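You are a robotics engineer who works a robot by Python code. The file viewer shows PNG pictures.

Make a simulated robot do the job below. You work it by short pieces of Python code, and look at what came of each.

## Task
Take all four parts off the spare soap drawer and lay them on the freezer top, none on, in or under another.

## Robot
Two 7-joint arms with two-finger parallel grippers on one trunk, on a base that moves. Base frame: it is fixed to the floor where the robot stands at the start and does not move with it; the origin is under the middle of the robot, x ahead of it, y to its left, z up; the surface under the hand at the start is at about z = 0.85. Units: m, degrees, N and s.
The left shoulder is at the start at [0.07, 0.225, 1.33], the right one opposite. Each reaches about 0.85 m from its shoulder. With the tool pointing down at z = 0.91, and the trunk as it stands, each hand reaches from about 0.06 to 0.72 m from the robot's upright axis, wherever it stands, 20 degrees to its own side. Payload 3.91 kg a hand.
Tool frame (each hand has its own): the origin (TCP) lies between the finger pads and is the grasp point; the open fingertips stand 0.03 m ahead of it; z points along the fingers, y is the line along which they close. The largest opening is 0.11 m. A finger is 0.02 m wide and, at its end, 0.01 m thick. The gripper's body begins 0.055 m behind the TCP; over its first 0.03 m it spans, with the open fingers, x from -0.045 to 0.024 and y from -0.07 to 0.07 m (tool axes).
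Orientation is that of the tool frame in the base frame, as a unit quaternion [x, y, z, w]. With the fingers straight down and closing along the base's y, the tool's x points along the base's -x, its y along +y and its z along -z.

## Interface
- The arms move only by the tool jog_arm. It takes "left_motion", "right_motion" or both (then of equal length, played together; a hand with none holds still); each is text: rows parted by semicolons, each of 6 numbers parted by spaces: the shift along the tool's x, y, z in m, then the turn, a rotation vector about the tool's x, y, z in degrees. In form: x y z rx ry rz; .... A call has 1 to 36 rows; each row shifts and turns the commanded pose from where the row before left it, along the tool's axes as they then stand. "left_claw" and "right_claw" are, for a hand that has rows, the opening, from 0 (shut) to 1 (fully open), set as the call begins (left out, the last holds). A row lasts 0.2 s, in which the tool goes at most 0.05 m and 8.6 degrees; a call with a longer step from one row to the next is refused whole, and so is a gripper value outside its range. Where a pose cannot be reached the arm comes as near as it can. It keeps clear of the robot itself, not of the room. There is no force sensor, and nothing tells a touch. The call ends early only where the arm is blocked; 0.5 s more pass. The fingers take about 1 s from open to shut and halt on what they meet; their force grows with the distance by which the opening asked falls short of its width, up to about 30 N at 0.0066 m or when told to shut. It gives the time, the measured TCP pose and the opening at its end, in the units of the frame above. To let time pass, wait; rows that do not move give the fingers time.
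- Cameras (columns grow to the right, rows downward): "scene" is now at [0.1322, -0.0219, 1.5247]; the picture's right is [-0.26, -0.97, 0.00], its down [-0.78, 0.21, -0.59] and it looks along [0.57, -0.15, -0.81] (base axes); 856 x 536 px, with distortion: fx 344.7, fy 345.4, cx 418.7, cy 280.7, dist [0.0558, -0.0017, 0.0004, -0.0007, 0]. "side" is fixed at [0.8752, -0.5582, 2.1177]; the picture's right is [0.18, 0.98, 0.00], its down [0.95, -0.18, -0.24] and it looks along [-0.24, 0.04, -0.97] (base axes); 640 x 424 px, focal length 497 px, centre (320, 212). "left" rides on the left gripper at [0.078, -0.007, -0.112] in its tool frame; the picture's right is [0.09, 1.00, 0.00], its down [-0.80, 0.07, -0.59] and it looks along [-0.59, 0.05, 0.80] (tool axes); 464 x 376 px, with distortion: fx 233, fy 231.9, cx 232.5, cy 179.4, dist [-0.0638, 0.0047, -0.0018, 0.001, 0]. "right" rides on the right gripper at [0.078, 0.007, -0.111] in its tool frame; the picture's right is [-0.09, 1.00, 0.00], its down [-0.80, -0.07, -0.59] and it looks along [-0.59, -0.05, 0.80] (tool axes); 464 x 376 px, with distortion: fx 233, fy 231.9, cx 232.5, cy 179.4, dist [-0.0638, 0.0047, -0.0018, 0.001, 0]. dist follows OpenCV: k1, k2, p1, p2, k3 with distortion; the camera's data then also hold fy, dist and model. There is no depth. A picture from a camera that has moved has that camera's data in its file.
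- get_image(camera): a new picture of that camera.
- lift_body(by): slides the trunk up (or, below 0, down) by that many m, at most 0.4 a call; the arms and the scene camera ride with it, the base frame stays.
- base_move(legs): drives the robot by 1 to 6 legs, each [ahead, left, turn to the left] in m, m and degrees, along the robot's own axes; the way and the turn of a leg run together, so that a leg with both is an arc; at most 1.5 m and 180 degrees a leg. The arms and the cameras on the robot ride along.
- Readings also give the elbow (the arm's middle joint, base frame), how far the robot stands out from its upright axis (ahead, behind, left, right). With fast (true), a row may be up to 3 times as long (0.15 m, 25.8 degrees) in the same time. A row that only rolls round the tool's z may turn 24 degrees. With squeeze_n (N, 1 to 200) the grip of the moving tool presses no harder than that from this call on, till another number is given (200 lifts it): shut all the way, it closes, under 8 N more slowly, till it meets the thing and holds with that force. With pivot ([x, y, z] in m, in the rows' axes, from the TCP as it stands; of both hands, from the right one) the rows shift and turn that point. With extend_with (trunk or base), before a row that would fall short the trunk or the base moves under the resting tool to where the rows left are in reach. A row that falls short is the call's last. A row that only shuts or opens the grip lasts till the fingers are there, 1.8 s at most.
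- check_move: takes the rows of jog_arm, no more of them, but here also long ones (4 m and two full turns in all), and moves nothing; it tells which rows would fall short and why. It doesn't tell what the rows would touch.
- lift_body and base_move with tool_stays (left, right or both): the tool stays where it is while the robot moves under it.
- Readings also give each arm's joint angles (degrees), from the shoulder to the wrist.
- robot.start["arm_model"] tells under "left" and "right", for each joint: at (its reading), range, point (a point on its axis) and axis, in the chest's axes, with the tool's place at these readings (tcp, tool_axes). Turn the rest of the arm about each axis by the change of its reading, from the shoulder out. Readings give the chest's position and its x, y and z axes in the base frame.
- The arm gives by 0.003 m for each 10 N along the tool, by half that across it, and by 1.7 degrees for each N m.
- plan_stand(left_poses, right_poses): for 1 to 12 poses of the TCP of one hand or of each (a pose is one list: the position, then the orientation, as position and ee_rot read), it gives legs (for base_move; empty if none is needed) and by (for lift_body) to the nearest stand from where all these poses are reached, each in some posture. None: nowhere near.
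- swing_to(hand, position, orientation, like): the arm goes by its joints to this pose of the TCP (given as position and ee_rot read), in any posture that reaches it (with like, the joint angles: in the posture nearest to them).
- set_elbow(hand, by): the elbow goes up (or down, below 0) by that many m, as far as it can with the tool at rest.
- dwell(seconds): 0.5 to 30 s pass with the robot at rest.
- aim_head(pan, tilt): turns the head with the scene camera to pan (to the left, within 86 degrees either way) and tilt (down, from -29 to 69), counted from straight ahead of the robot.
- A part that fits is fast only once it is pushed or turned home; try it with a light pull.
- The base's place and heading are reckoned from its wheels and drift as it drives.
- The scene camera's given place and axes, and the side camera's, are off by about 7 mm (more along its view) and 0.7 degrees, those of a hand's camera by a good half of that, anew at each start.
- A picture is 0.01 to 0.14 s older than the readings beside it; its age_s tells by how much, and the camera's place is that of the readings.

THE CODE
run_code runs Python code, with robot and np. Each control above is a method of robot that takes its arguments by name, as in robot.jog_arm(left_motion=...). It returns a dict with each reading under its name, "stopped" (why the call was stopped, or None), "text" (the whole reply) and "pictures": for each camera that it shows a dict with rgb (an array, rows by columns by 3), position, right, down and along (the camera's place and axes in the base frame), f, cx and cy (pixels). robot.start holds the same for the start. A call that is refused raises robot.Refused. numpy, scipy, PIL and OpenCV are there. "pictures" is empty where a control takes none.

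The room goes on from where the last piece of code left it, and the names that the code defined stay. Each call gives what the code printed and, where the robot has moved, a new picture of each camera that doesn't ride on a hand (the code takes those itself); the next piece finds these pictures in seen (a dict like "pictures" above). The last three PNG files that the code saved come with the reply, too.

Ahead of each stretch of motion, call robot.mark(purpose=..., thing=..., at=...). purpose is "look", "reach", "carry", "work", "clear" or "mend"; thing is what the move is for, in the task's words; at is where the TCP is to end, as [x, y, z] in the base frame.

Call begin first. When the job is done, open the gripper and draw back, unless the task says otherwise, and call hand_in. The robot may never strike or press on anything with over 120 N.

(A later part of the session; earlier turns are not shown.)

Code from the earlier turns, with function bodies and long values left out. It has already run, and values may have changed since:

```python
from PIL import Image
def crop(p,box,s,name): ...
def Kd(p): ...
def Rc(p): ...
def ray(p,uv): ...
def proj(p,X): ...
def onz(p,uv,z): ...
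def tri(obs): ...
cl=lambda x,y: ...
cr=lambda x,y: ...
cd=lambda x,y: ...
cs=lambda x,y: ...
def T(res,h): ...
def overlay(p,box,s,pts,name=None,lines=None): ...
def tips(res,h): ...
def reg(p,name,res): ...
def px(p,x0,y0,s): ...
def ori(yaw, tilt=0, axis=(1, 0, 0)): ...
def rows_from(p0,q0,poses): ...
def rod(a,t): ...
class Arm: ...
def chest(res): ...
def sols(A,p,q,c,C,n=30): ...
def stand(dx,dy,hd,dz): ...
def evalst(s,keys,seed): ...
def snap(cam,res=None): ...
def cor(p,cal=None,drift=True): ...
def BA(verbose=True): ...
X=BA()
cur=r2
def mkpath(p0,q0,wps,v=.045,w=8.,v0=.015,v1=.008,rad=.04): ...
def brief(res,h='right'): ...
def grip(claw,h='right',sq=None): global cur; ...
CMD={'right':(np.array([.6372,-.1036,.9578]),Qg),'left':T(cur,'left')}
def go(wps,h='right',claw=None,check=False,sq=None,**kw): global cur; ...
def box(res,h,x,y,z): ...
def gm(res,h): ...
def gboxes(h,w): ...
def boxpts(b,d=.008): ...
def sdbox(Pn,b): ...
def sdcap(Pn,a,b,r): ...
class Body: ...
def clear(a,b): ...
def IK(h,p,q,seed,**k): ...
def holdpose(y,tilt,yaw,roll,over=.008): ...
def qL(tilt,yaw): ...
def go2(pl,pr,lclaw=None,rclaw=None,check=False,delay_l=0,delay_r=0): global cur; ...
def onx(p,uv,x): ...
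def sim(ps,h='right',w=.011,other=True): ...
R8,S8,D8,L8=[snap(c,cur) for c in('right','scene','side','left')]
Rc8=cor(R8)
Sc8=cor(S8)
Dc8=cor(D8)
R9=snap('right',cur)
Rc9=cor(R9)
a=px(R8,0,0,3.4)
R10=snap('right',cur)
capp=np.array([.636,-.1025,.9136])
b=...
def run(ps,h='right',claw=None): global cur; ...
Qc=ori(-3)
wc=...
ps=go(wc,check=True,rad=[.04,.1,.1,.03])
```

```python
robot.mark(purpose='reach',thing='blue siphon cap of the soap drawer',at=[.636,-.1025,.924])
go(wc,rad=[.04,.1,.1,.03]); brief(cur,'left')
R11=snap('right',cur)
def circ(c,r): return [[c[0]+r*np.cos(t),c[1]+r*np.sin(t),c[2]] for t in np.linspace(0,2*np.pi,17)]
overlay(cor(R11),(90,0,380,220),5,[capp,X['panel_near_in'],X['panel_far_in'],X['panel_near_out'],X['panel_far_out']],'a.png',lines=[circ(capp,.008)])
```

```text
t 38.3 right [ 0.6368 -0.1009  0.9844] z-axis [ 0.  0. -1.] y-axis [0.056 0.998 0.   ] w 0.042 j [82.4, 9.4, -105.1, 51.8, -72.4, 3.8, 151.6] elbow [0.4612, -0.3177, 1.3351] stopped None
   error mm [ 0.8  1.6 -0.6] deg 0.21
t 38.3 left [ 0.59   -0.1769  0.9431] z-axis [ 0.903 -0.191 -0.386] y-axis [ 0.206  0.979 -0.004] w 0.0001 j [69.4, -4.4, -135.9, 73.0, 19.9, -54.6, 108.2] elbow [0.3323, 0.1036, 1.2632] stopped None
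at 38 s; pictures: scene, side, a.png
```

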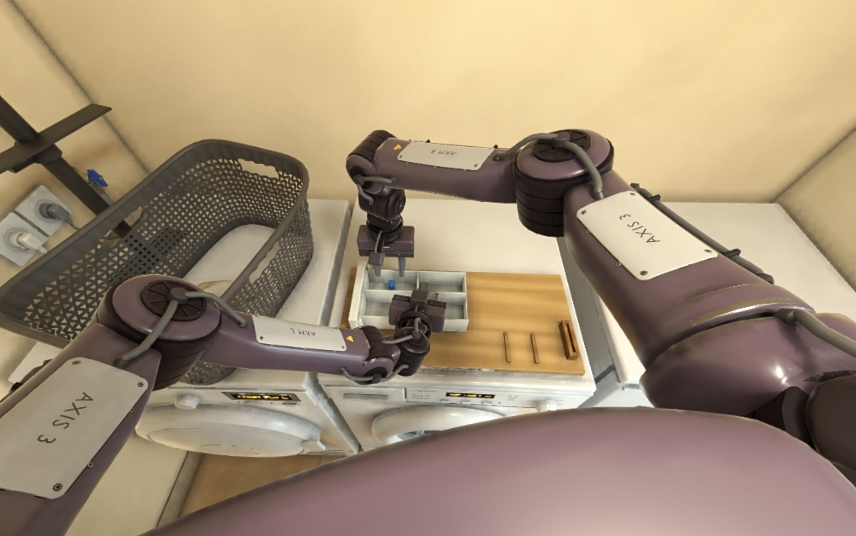

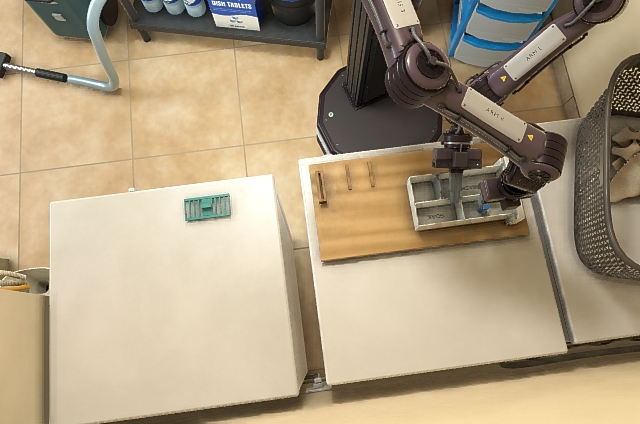

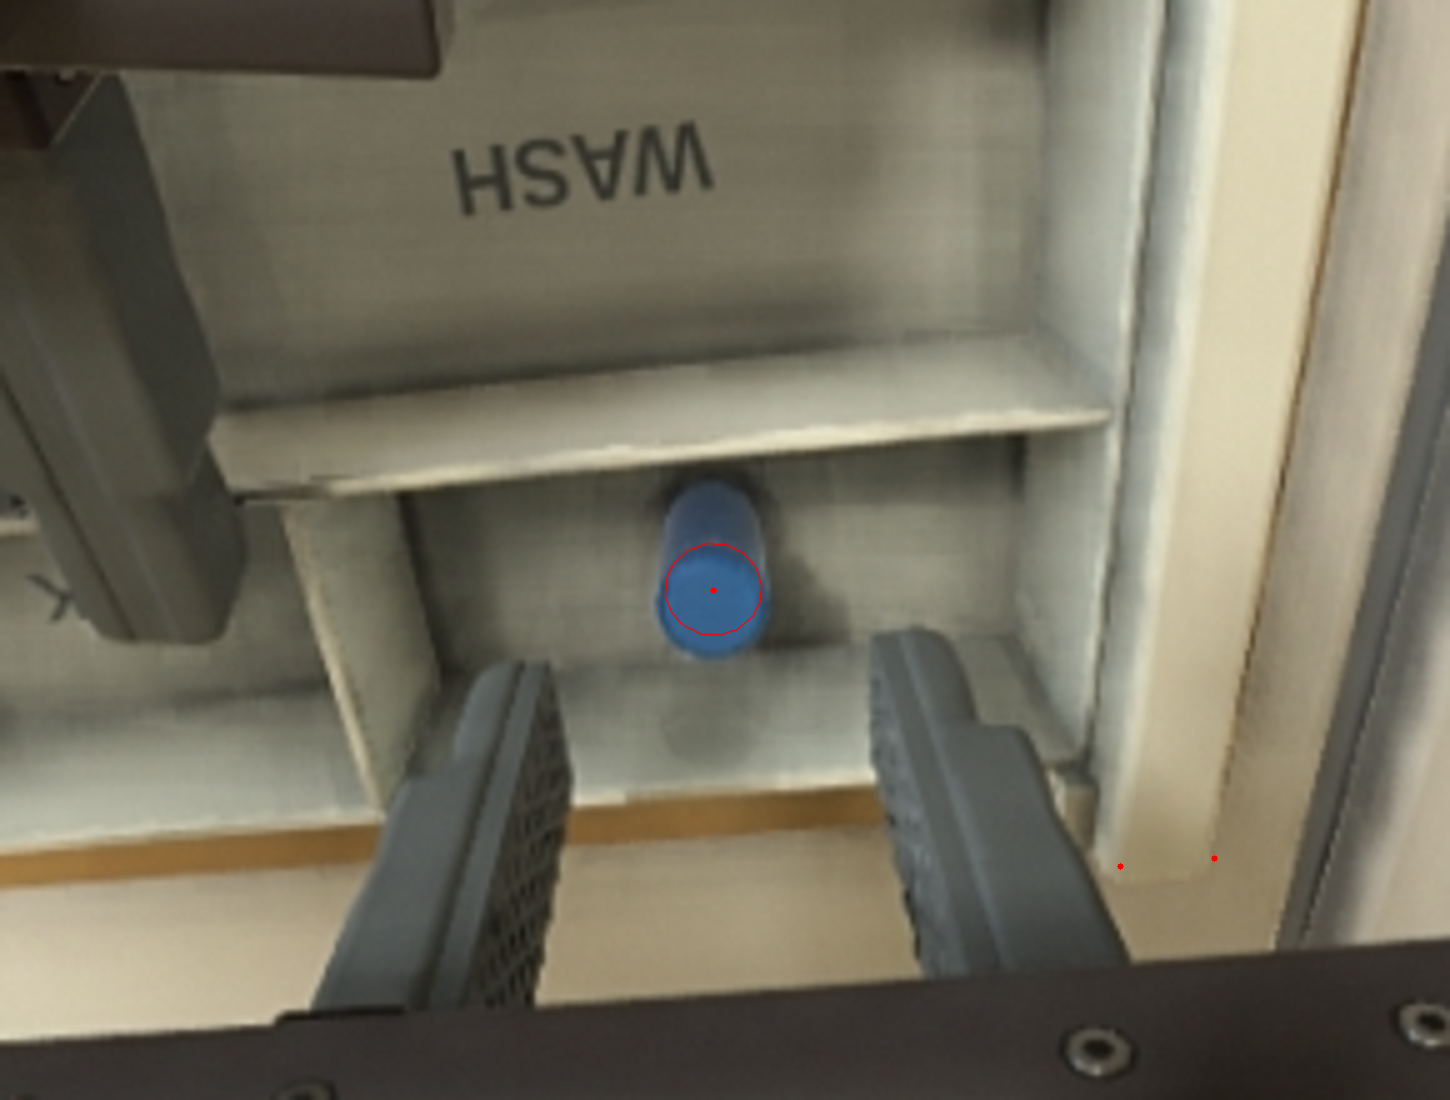

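```python
Rc11=cor(R11); a=px(R11,90,0,5)
for z in(.91,.914,.918,.922): print(z,onz(Rc11,a(713,605)[1],z),np.linalg.norm(onz(Rc11,a(657,607)[1],z)-onz(Rc11,a(769,603)[1],z)))
for z in(.87,.874,.878): print('base near edge',z,onz(Rc11,a(712,480)[1],z))
print(tri([(Rc11,a(713,605)[1]),(Sc8,px(S8,335,245,6)(335,224)[1]),(Dc8,px(D8,400,140,6)(512,396)[1])]))
for z in (.922,.926): print('walls',z,onz(Rc11,a(700,452)[1],z),onz(Rc11,a(740,788)[1],z))
for z in (.935,.939): print('panel',z,[onz(Rc11,a(*u)[1],z) for u in[(1115,882),(1210,875),(1232,10),(1352,10)]])
print(robot.check_move(right_motion=rows_from(*CMD['right'],[([.637,-.103,.925],Qc),([.637,-.103,1.03],Qc)]))['text'])
```

```text
0.91 [ 0.6401 -0.1031  0.91  ] 0.019020183159380956
0.914 [ 0.6385 -0.1029  0.914 ] 0.018616359336840985
0.918 [ 0.6368 -0.1027  0.918 ] 0.018212535514301017
0.922 [ 0.6352 -0.1025  0.922 ] 0.017808711691761063
base near edge 0.87 [ 0.6308 -0.1017  0.87  ]
base near edge 0.874 [ 0.6296 -0.1015  0.874 ]
base near edge 0.878 [ 0.6285 -0.1014  0.878 ]
(array([ 0.6366, -0.1028,  0.9144]), [array([-0.2, -1.9]), array([ 0.3, -0.4]), array([0.4, 0.2])])
walls 0.922 [ 0.6113 -0.101   0.922 ] [ 0.6695 -0.1026  0.922 ]
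walls 0.926 [ 0.6102 -0.1008  0.926 ] [ 0.6671 -0.1024  0.926 ]
panel 0.935 [array([ 0.6902, -0.0398,  0.935 ]), array([ 0.6912, -0.0232,  0.935 ]), array([ 0.566 , -0.0322,  0.935 ]), array([ 0.5674, -0.0181,  0.935 ])]
panel 0.939 [array([ 0.6871, -0.0411,  0.939 ]), array([ 0.688 , -0.0249,  0.939 ]), array([ 0.5659, -0.0337,  0.939 ]), array([ 0.5674, -0.0199,  0.939 ])]
every row is in reach
at 38 s; pictures: scene, side
```

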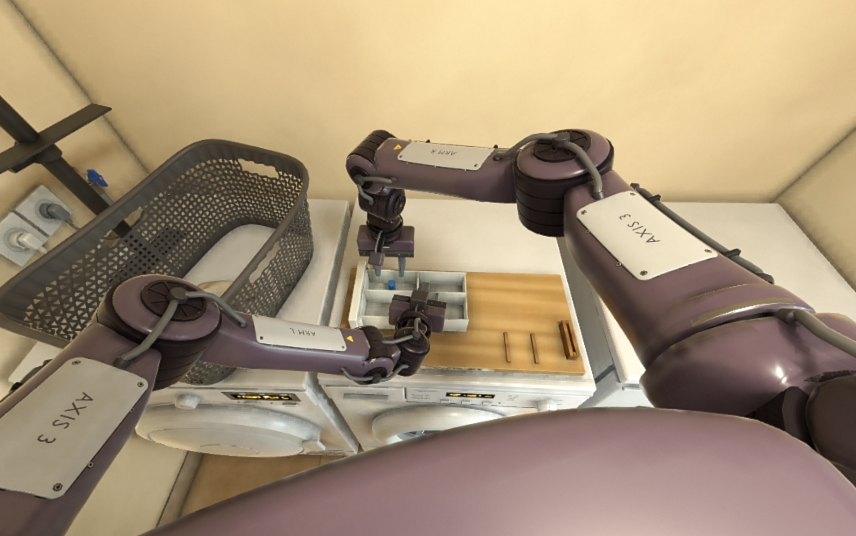

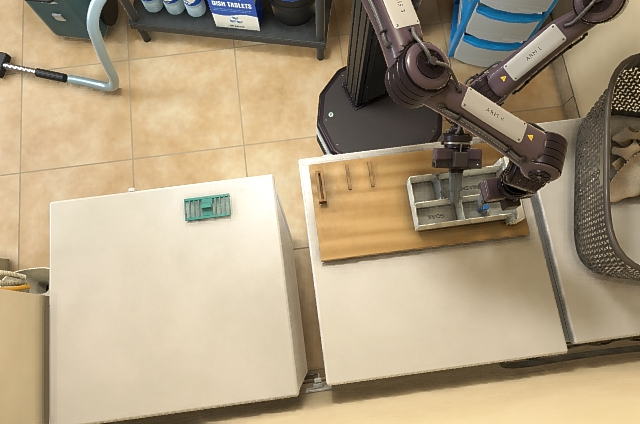

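```python
go([([.638,-.1035,.96],Qc),([.638,-.1035,.925],Qc)],v=.025,v0=.015,v1=.006,rad=.01)
R12=snap('right',cur); overlay(cor(R12),(130,30,340,220),5,[[.6385,-.1028,.915]],'a.png',lines=tips(cur,'right'))
grip(0)
robot.mark(purpose='work',thing='blue siphon cap of the soap drawer',at=[.638,-.1035,.95])
go([([.638,-.1035,.95],Qc)],v=.006,v0=.003,v1=.006); brief(cur,'left')
R13=snap('right',cur); overlay(cor(R13),(130,30,340,220),5,[[.6385,-.1028,.915]],'b.png',lines=tips(cur,'right'))
```

```text
t 39.8 right [ 0.6392 -0.1035  0.9246] z-axis [-0.    -0.002 -1.   ] y-axis [ 0.052  0.999 -0.002] w 0.042 j [75.7, 4.5, -107.7, 40.5, -66.9, 4.3, 146.7] elbow [0.4515, -0.2959, 1.3021] stopped None
   error mm [ 1.2  0.  -0.4] deg 0.12
t 41.0 right [ 0.6395 -0.1035  0.9246] z-axis [-0.002  0.    -1.   ] y-axis [ 0.052  0.999 -0.   ] w 0.0182 j [75.7, 4.4, -107.6, 40.3, -67.0, 4.5, 146.6] elbow [0.4527, -0.293, 1.2994] stopped None
t 42.4 right [ 0.6392 -0.1028  0.9493] z-axis [-0.002  0.002 -1.   ] y-axis [0.054 0.999 0.002] w 0.0182 j [78.2, 6.8, -105.6, 45.1, -69.6, 3.4, 148.0] elbow [0.4571, -0.308, 1.3132] stopped None
   error mm [ 1.2  0.7 -0.7] deg 0.19
t 42.4 left [ 0.59   -0.177   0.9431] z-axis [ 0.904 -0.189 -0.384] y-axis [ 0.203  0.979 -0.003] w 0.0001 j [69.4, -4.5, -135.9, 72.9, 19.9, -54.6, 108.3] elbow [0.3326, 0.1052, 1.2626] stopped None
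at 42 s; pictures: scene, side, a.png, b.png
```

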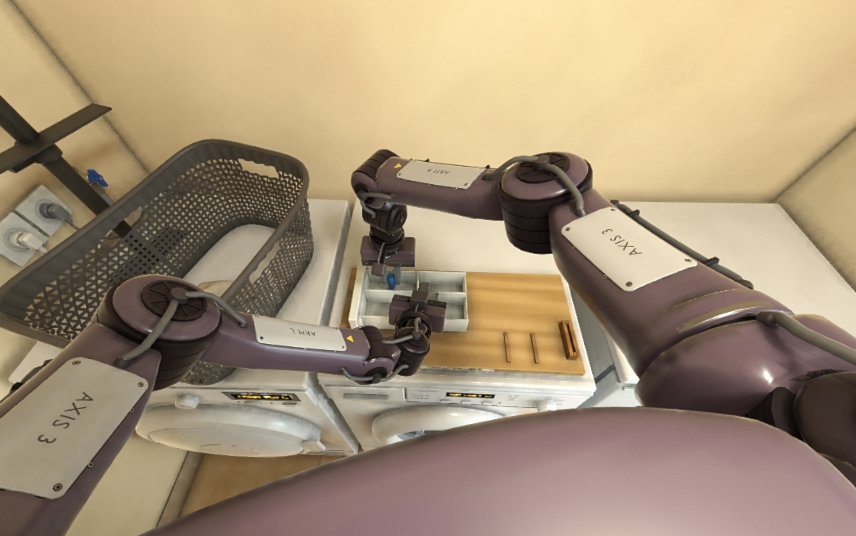

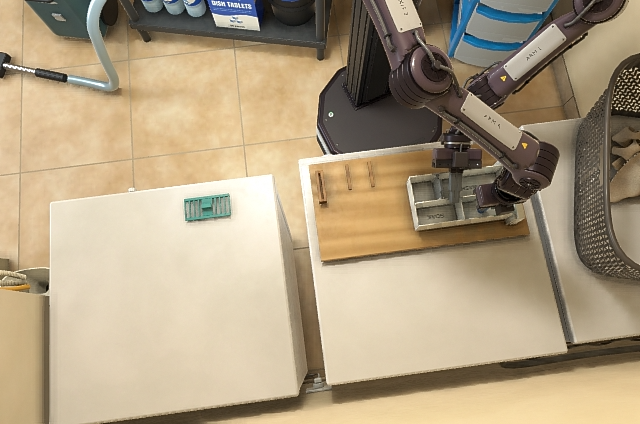

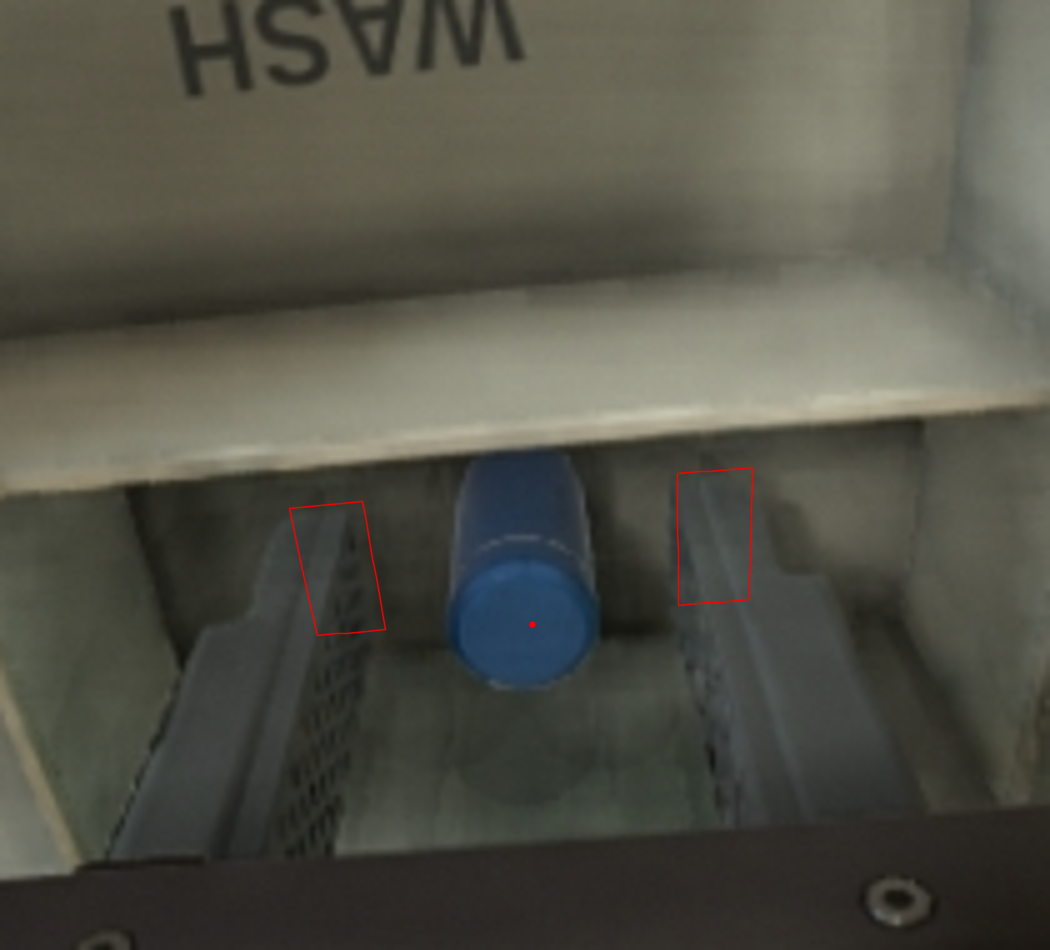

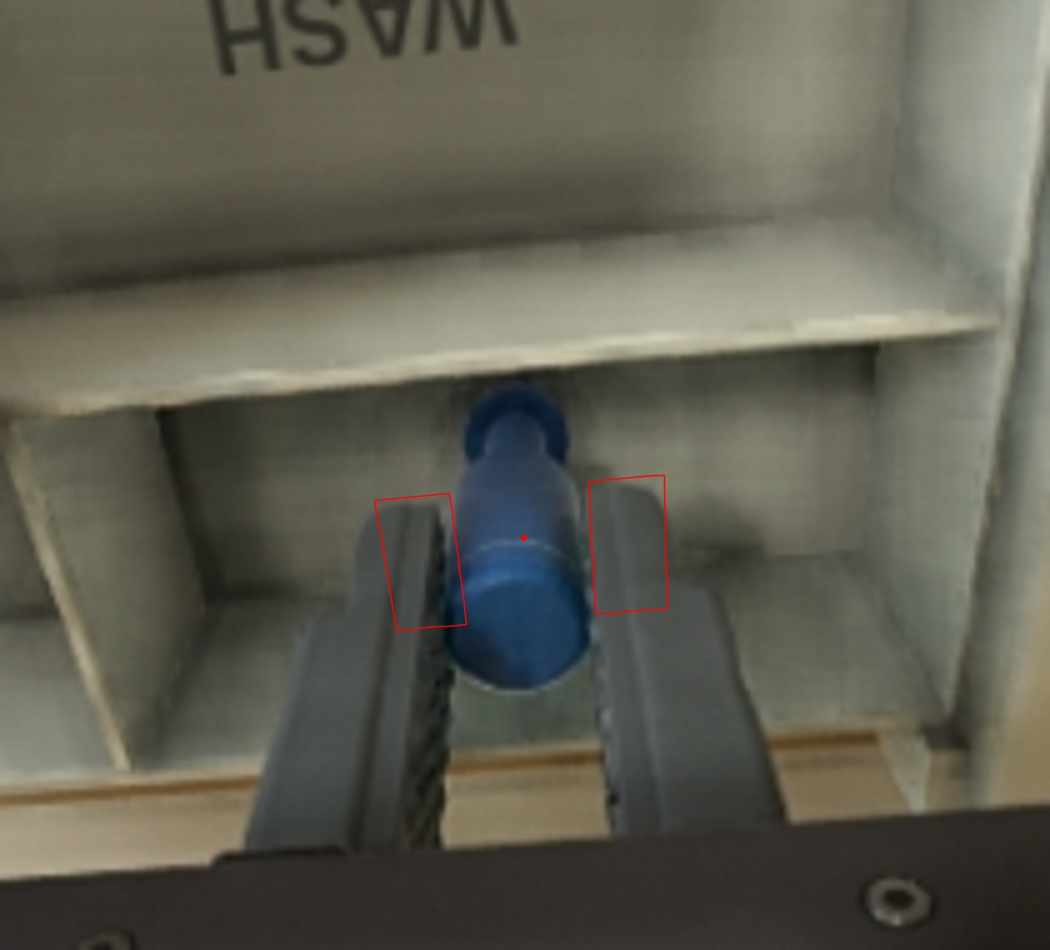

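```python
Qc2=ori(-50)
wc=[([.638,-.1035,1.035],Qc),([.65,-.28,1.03],ori(-12)),([.57,-.56,.985],ori(-38)),([.48,-.685,.95],Qc2),([.48,-.685,.902],Qc2)]
ps=go(wc,check=True,rad=[.03,.1,.1,.03],v1=.006); sim(ps,w=.018)
print(robot.check_move(right_motion=rows_from(*CMD['right'],wc+[([.48,-.685,.885],Qc2)]))['text'])
a=px(R13,130,30,5); Rc13=cor(R13)
print('cap bottom near edge',onx(Rc13,a(517,452)[1],.6385-.009),'ring near edge',onx(Rc13,a(517,386)[1],.6385-.009),'top',onx(Rc13,a(519,620)[1],.6385))
```

```text
21 rows: every row is in reach
0 [ 0.638 -0.104  0.964] [  78.    8. -102.   45.  -72.    1.  147.] 0.0 clear 44 low 0.934 elbow [ 0.46 -0.31  1.32]
2 [ 0.639 -0.111  1.028] [ 83.  13. -97.  54. -80.  -1. 150.] 0.0 clear 62 low 0.998 elbow [ 0.47 -0.33  1.34]
4 [ 0.644 -0.195  1.032] [ 84.  28. -97.  67. -79.  -1. 152.] 0.0 clear 62 low 1.002 elbow [ 0.47 -0.41  1.35]
6 [ 0.642 -0.281  1.027] [ 85.  41. -99.  75. -77.  -1. 152.] 0.0 clear 88 low 0.997 elbow [ 0.45 -0.48  1.36]
8 [ 0.626 -0.364  1.016] [ 83.  54. -98.  82. -75.  -2. 152.] 0.0 clear 145 low 0.986 elbow [ 0.41 -0.54  1.35]
10 [ 0.603 -0.446  1.003] [ 79.  66. -97.  85. -73.  -3. 151.] 0.0 clear 191 low 0.973 elbow [ 0.37 -0.59  1.35]
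12 [ 0.577 -0.526  0.99 ] [ 74.  76. -95.  85. -69.  -2. 148.] 0.0 clear 252 low 0.96 elbow [ 0.33 -0.62  1.35]
14 [ 0.539 -0.601  0.973] [ 67.  85. -93.  84. -64.   1. 145.] 0.0 clear 312 low 0.943 elbow [ 0.28 -0.64  1.36]
16 [ 0.491 -0.669  0.954] [ 58.  92. -93.  82. -56.   6. 145.] 0.0 clear 346 low 0.924 elbow [ 0.25 -0.65  1.38]
18 [ 0.48  -0.685  0.917] [ 51.  89. -93.  77. -48.   8. 145.] 0.0 clear 346 low 0.887 elbow [ 0.26 -0.65  1.37]
20 [ 0.48  -0.685  0.902] [ 46.  87. -91.  75. -46.   9. 146.] 0.0 clear 346 low 0.872 elbow [ 0.27 -0.64  1.36]
every row is in reach
cap bottom near edge [ 0.6295 -0.1023  0.9064] ring near edge [ 0.6295 -0.1019  0.8786] top [ 0.6385 -0.1036  0.9379]
at 42 s; pictures: scene, side
```

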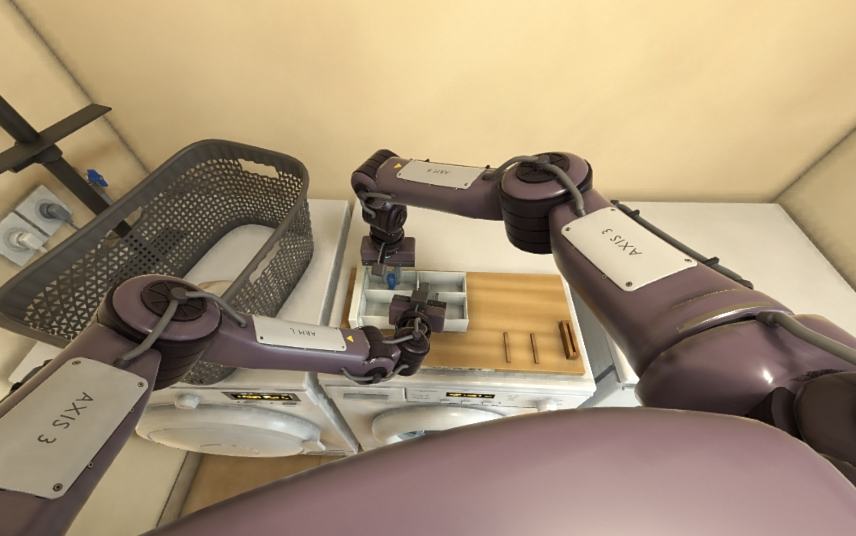

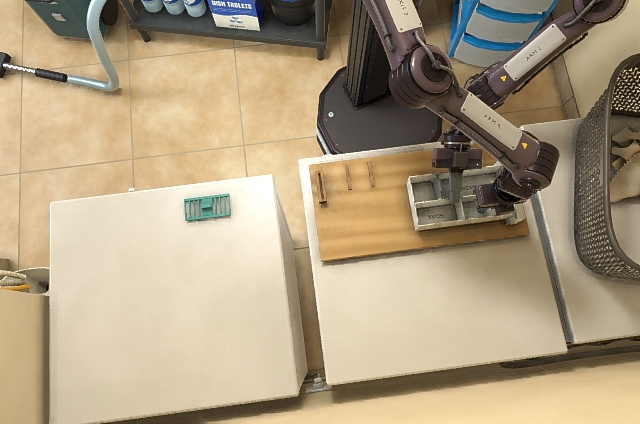

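```python
robot.mark(purpose='carry',thing='blue siphon cap of the soap drawer',at=[.48,-.685,.889])
wc[-1]=([.48,-.685,.891],Qc2)
go(wc,rad=[.03,.1,.1,.03],v1=.004,v0=.012); brief(cur,'left')
R14,S14,D14=[snap(c,cur) for c in('right','scene','side')]
crop(R14,(60,0,400,230),4,'a.png')
Image.fromarray(np.hstack([overlay(cor(S14),(335,245,485,345),6,None),overlay(cor(D14),(400,140,550,240),6,None)])).save('b.png')
```

```text
t 47.5 right [ 0.479  -0.6856  0.8916] z-axis [-0.003 -0.003 -1.   ] y-axis [ 0.765  0.644 -0.004] w 0.0182 j [69.5, 86.7, -116.8, 75.7, -43.4, 9.1, 147.8] elbow [0.2741, -0.6441, 1.3584] stopped None
   error mm [-1.  -0.6  0.6] deg 0.27
t 47.5 left [ 0.59   -0.1771  0.943 ] z-axis [ 0.903 -0.189 -0.386] y-axis [ 0.203  0.979 -0.003] w 0.0001 j [69.6, -4.1, -135.9, 73.2, 19.9, -54.4, 108.3] elbow [0.3331, 0.1076, 1.2599] stopped None
at 48 s; pictures: scene, side, a.png, b.png
```

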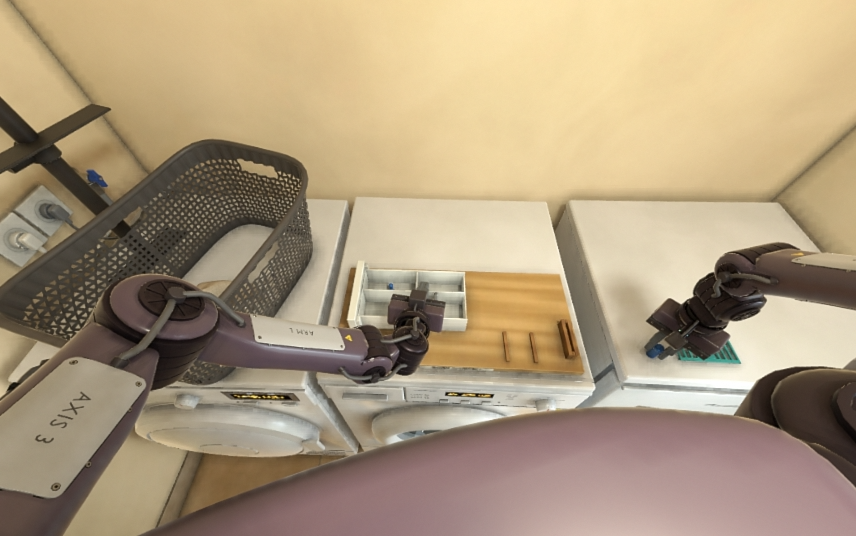

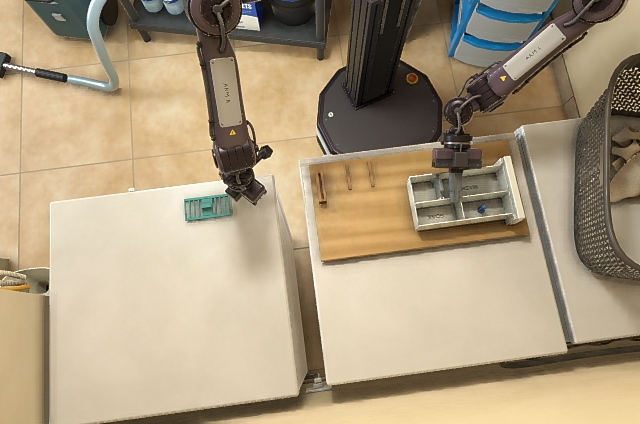

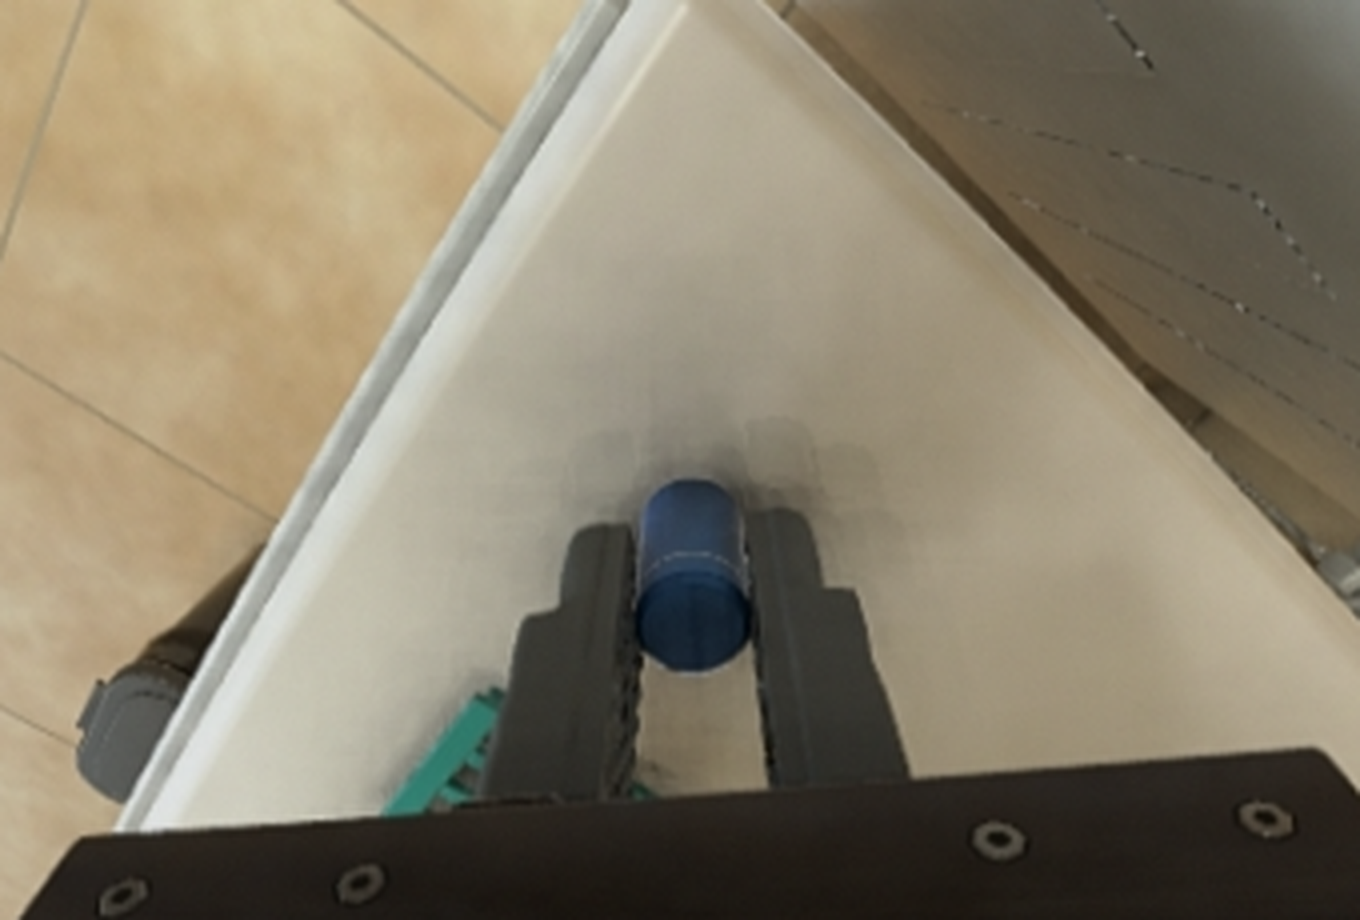

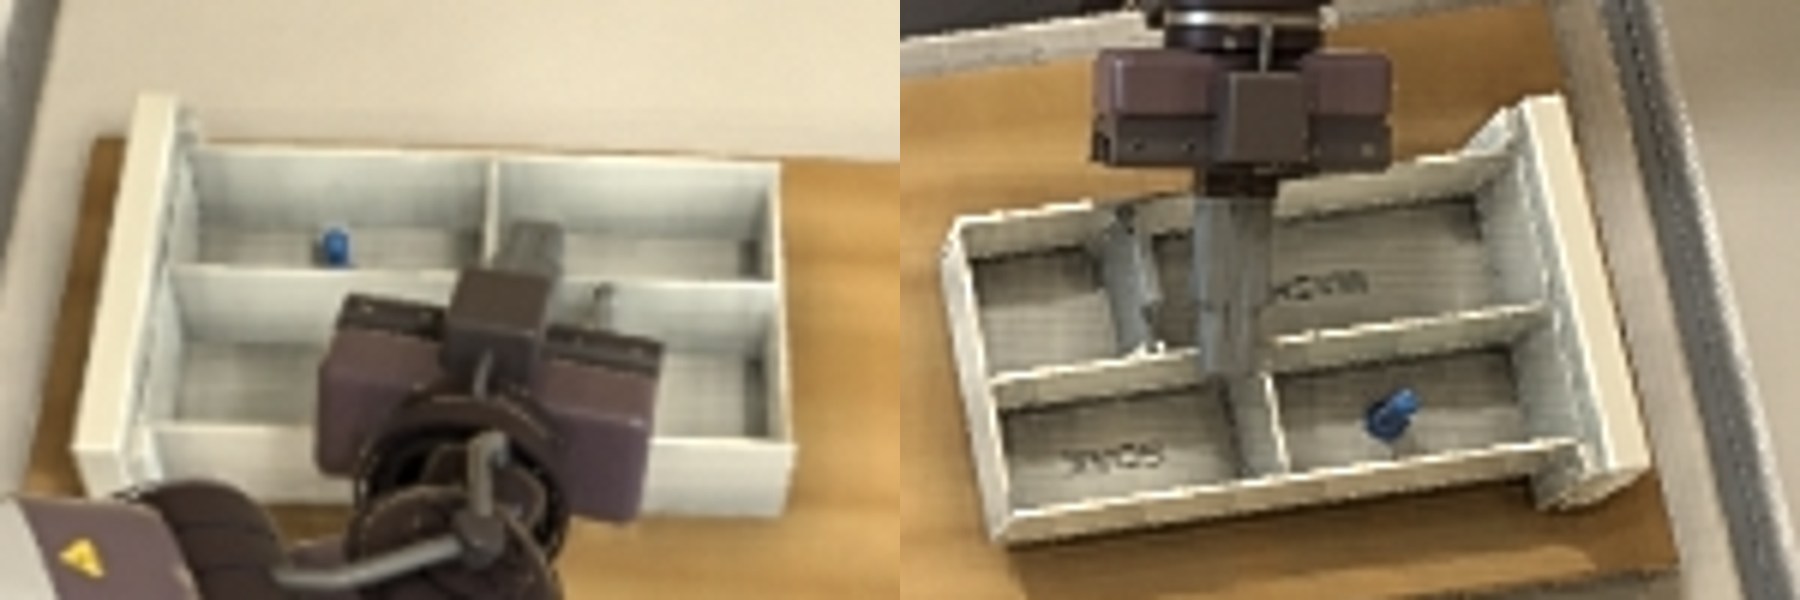

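```python
go([([.48,-.685,.8865],Qc2)],v=.003,v0=.003,v1=.002)
R15=snap('right',cur); Image.fromarray(np.hstack([overlay(R14,(190,80,280,190),8,None),overlay(R15,(190,80,280,190),8,None)])).save('a.png')
```

```text
t 48.2 right [ 0.4792 -0.6853  0.8915] z-axis [ 0.001 -0.003 -1.   ] y-axis [ 0.767  0.642 -0.001] w 0.0182 j [69.2, 86.3, -116.8, 75.2, -43.2, 9.4, 147.9] elbow [0.2744, -0.6425, 1.3583] stopped None
   error mm [-0.8 -0.3  5. ] deg 0.17
at 48 s; pictures: scene, side, a.png
```

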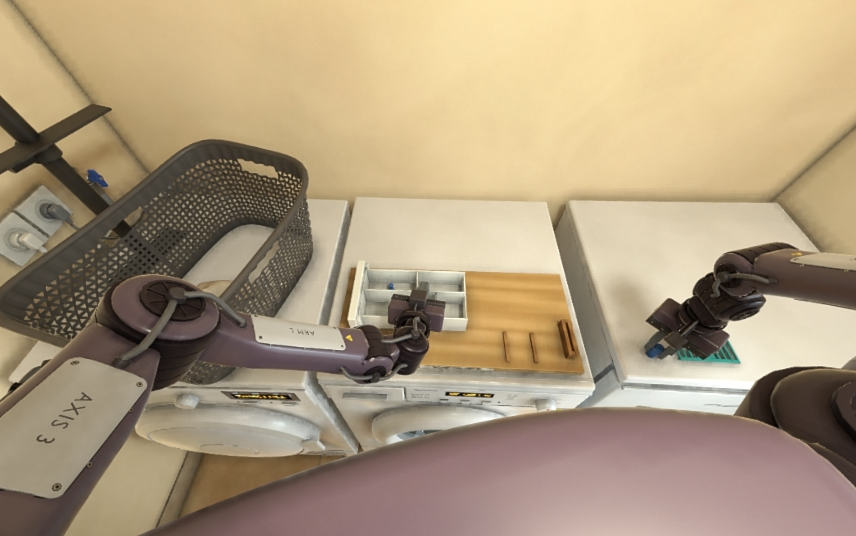

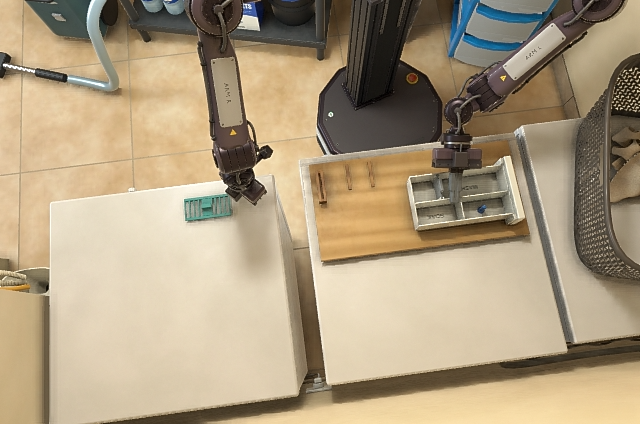

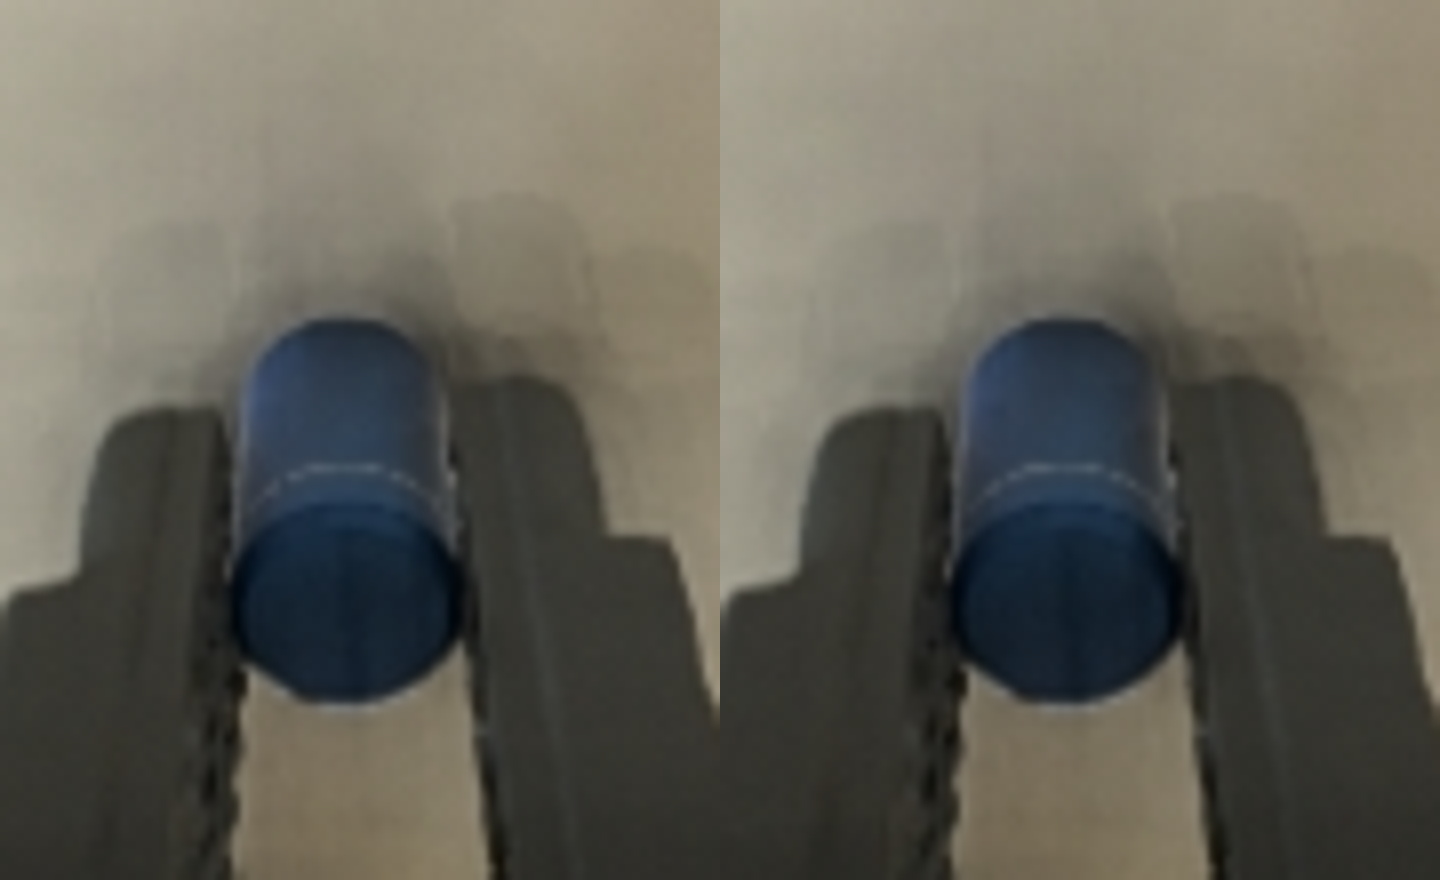

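```python
PL,QL=CMD['left']; print(PL)
def leftat(y): return np.array([.590+(y+.177)*.054,y,.943])
RB={}
for n,(p,q,w) in {'panel':([.608,-.028,.957],ori(-3),.044),'div':([.569,-.2045,.953],ori(-3),.026),'divdeep':([.569,-.2045,.945],ori(-3),.026)}.items():
    qq,e,m,_=IK('right',p,q,[80,10,-105,50,-70,4,150]); print(n,qq.round(0),round(e,4),round(m)); RB[n]=Body('right',p,q,w,qq)
pan=np.array([[x,y+(.527-x)*.05,z] for x in np.linspace(.525,.69,20) for y in(-.045,-.03) for z in np.linspace(.87,1.04,20)])
for y in(-.177,-.15,-.14,-.13,-.12):
    qq,e,m,_=IK('left',leftat(y),QL,cur['left_joint angles'],it=14,cen=.1); b=Body('left',leftat(y),QL,0,qq)
    print(y,qq.round(0),{n:int(1000*clear(b,r)) for n,r in RB.items()},'rising panel',int(1000*b.sd(pan).min()))
wp=[([.48,-.685,.96],Qc2),([.57,-.55,1.0],ori(-36)),([.645,-.28,1.03],ori(-12)),([.635,-.06,1.03],Qc),([.608,-.028,1.005],Qc),([.608,-.028,.98],Qc)]
ps=go(wp,check=True,rad=[.03,.1,.1,.04,.015]); sim(ps,w=.044)
print(robot.check_move(right_motion=rows_from(*CMD['right'],wp+[([.608,-.028,.957],Qc),([.608,-.028,1.03],Qc),([.62,-.04,1.06],Qc)]))['text'])
```

```text
[ 0.5905 -0.1758  0.9385]
panel [ 61.  -7. -43.  25. -75. -55. 119.] 0.0 9
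div [ 71.  34. -92.  80. -75. -14. 152.] 0.0 9
divdeep [ 69.  33. -90.  79. -75. -15. 151.] 0.0 9
-0.177 [  65.   -1. -130.   71.   22.  -51.   99.] {'panel': 45, 'div': -7, 'divdeep': -7} rising panel 59
-0.15 [  67.    2. -132.   74.   24.  -50.   99.] {'panel': 33, 'div': 2, 'divdeep': 2} rising panel 32
-0.14 [  67.    3. -132.   75.   25.  -49.   99.] {'panel': 32, 'div': 4, 'divdeep': 4} rising panel 23
-0.13 [  68.    4. -133.   75.   26.  -49.   99.] {'panel': 31, 'div': 10, 'divdeep': 10} rising panel 13
-0.12 [  68.    6. -133.   76.   26.  -48.   99.] {'panel': 31, 'div': 20, 'divdeep': 14} rising panel 3
22 rows: every row is in reach
0 [ 0.48  -0.685  0.901] [  65.   86. -110.   75.  -46.    9.  147.] 0.0 clear 346 low 0.871 elbow [ 0.27 -0.65  1.36]
2 [ 0.488 -0.673  0.961] [ 66.  93. -99.  82. -58.   5. 144.] 0.0 clear 346 low 0.931 elbow [ 0.24 -0.66  1.37]
4 [ 0.533 -0.604  0.984] [ 66.  86. -90.  85. -66.   0. 145.] 0.0 clear 319 low 0.954 elbow [ 0.28 -0.65  1.36]
6 [ 0.571 -0.53   1.   ] [ 68.  77. -86.  86. -73.  -3. 147.] 0.0 clear 260 low 0.97 elbow [ 0.32 -0.62  1.35]
8 [ 0.598 -0.45   1.011] [ 72.  67. -86.  85. -77.  -6. 149.] 0.0 clear 195 low 0.981 elbow [ 0.36 -0.59  1.34]
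10 [ 0.621 -0.368  1.02 ] [ 78.  55. -90.  81. -79.  -6. 151.] 0.0 clear 138 low 0.99 elbow [ 0.4  -0.54  1.34]
12 [ 0.637 -0.284  1.027] [ 82.  41. -94.  75. -79.  -3. 151.] 0.0 clear 82 low 0.997 elbow [ 0.44 -0.48  1.35]
14 [ 0.641 -0.199  1.03 ] [ 84.  27. -97.  66. -79.  -1. 152.] 0.0 clear 59 low 1.0 elbow [ 0.46 -0.41  1.35]
16 [ 0.637 -0.114  1.03 ] [ 85.  12. -99.  53. -79.   2. 152.] 0.0 clear 56 low 1.0 elbow [ 0.46 -0.33  1.35]
18 [ 0.619 -0.041  1.015] [ 82.  -3. -99.  38. -78.   2. 149.] 0.0 clear 62 low 0.985 elbow [ 0.44 -0.26  1.34]
20 [ 0.608 -0.028  0.988] [ 78.  -6. -97.  33. -77.  -2. 147.] 0.0 clear 59 low 0.958 elbow [ 0.43 -0.24  1.32]
21 [ 0.608 -0.028  0.98 ] [ 77.  -6. -95.  31. -77.  -4. 145.] 0.0 clear 59 low 0.95 elbow [ 0.43 -0.24  1.31]
every row is in reach
at 48 s; pictures: scene, side
```

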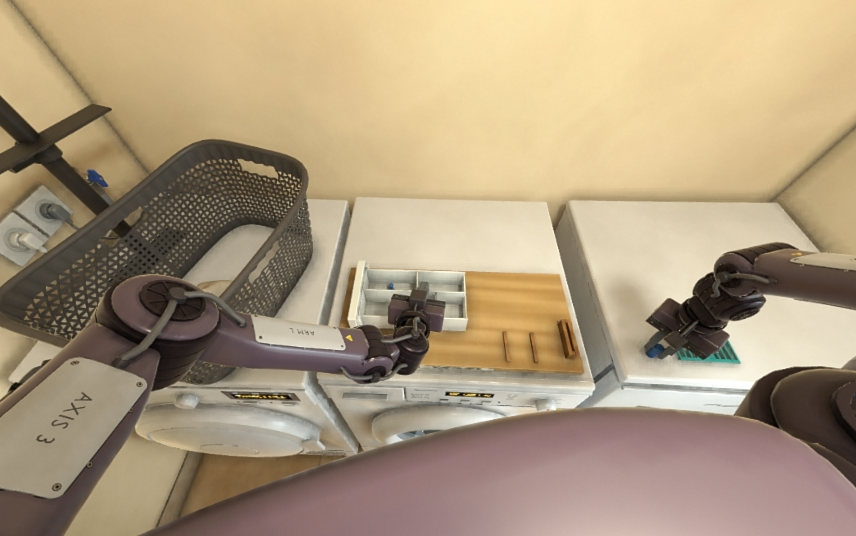

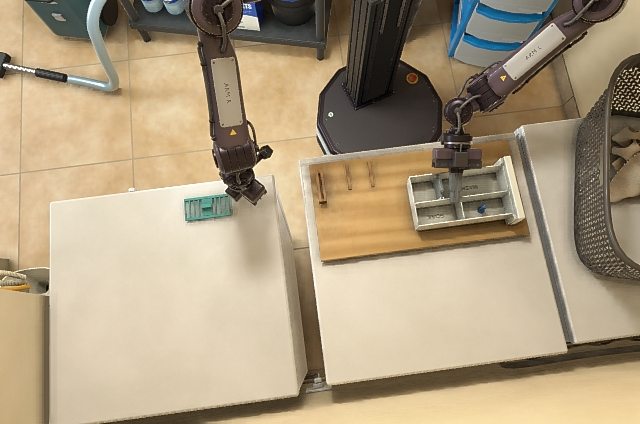

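```python
robot.mark(purpose='clear',thing='blue siphon cap of the soap drawer',at=[.48,-.685,.891])
run([(np.array([.4798,-.685,.891]),Qc2)]*2,claw=.4)
robot.mark(purpose='reach',thing='front panel of the soap drawer',at=[.608,-.028,.957])
wp[-1]=([.608,-.028,.985],Qc)
go(wp,rad=[.03,.1,.1,.04,.015]); brief(cur,'left')
R16=snap('right',cur)
pl=[[[.527,-.0175,.937],[.689,-.0255,.937],[.6882,-.0405,.937],[.5262,-.0325,.937],[.527,-.0175,.937]]]
overlay(cor(R16),(90,0,380,220),5,None,'a.png',lines=pl+tips(cur,'right'))
```

```text
t 49.1 right [ 0.4803 -0.6846  0.8923] z-axis [-0.001 -0.002 -1.   ] y-axis [ 0.767  0.642 -0.002] w 0.0438 j [69.3, 86.6, -116.6, 75.7, -43.4, 9.1, 147.9] elbow [0.271, -0.6447, 1.3573] stopped None
   error mm [0.5 0.4 1.3] deg 0.13
t 53.9 right [ 0.6114 -0.026   0.9835] z-axis [-0.002  0.    -1.   ] y-axis [ 0.056  0.998 -0.   ] w 0.0438 j [81.8, -4.4, -107.2, 40.8, -72.8, 6.8, 155.3] elbow [0.445, -0.2484, 1.3325] stopped None
   error mm [ 3.4  2.  -1.5] deg 0.24
t 53.9 left [ 0.59  -0.177  0.943] z-axis [ 0.904 -0.189 -0.384] y-axis [ 0.203  0.979 -0.003] w 0.0001 j [69.4, -4.5, -135.9, 73.0, 19.9, -54.6, 108.3] elbow [0.3308, 0.1053, 1.2619] stopped None
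at 54 s; pictures: scene, side, a.png
```

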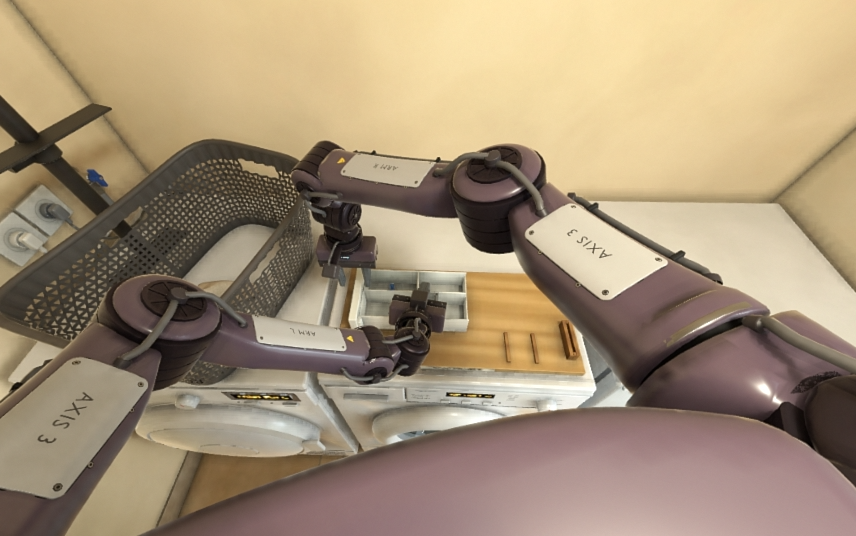

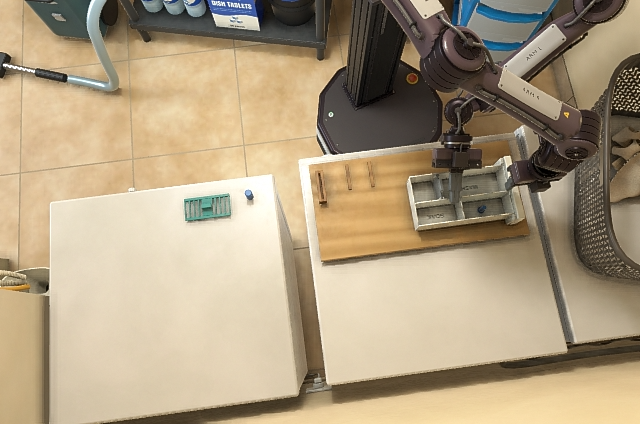

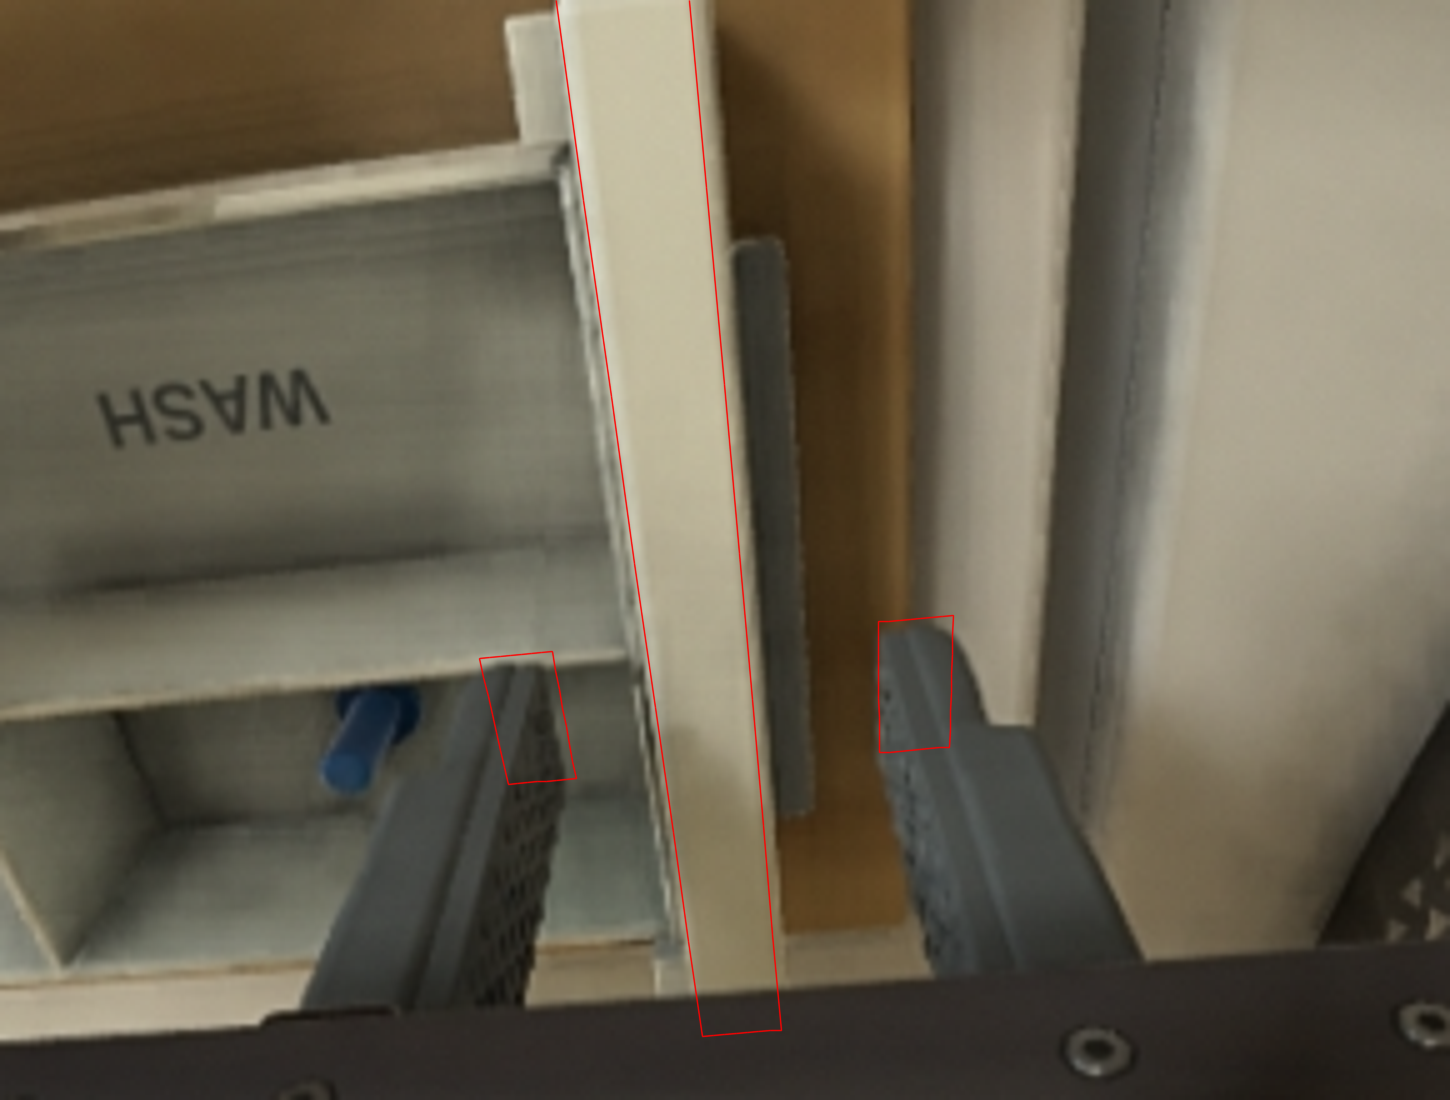

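```python
go([([.607,-.029,.9585],Qc)],v=.012,v0=.01,v1=.005)
R17=snap('right',cur); overlay(cor(R17),(90,0,380,220),4,None,'a.png',lines=pl+tips(cur,'right'))
```

```text
t 55.6 right [ 0.6088 -0.028   0.9584] z-axis [-0.002  0.    -1.   ] y-axis [ 0.056  0.998 -0.   ] w 0.0438 j [78.8, -5.4, -108.2, 37.8, -70.5, 6.3, 153.9] elbow [0.4401, -0.2451, 1.3191] stopped None
   error mm [ 1.8  1.  -0.1] deg 0.24
at 56 s; pictures: scene, side, a.png
```

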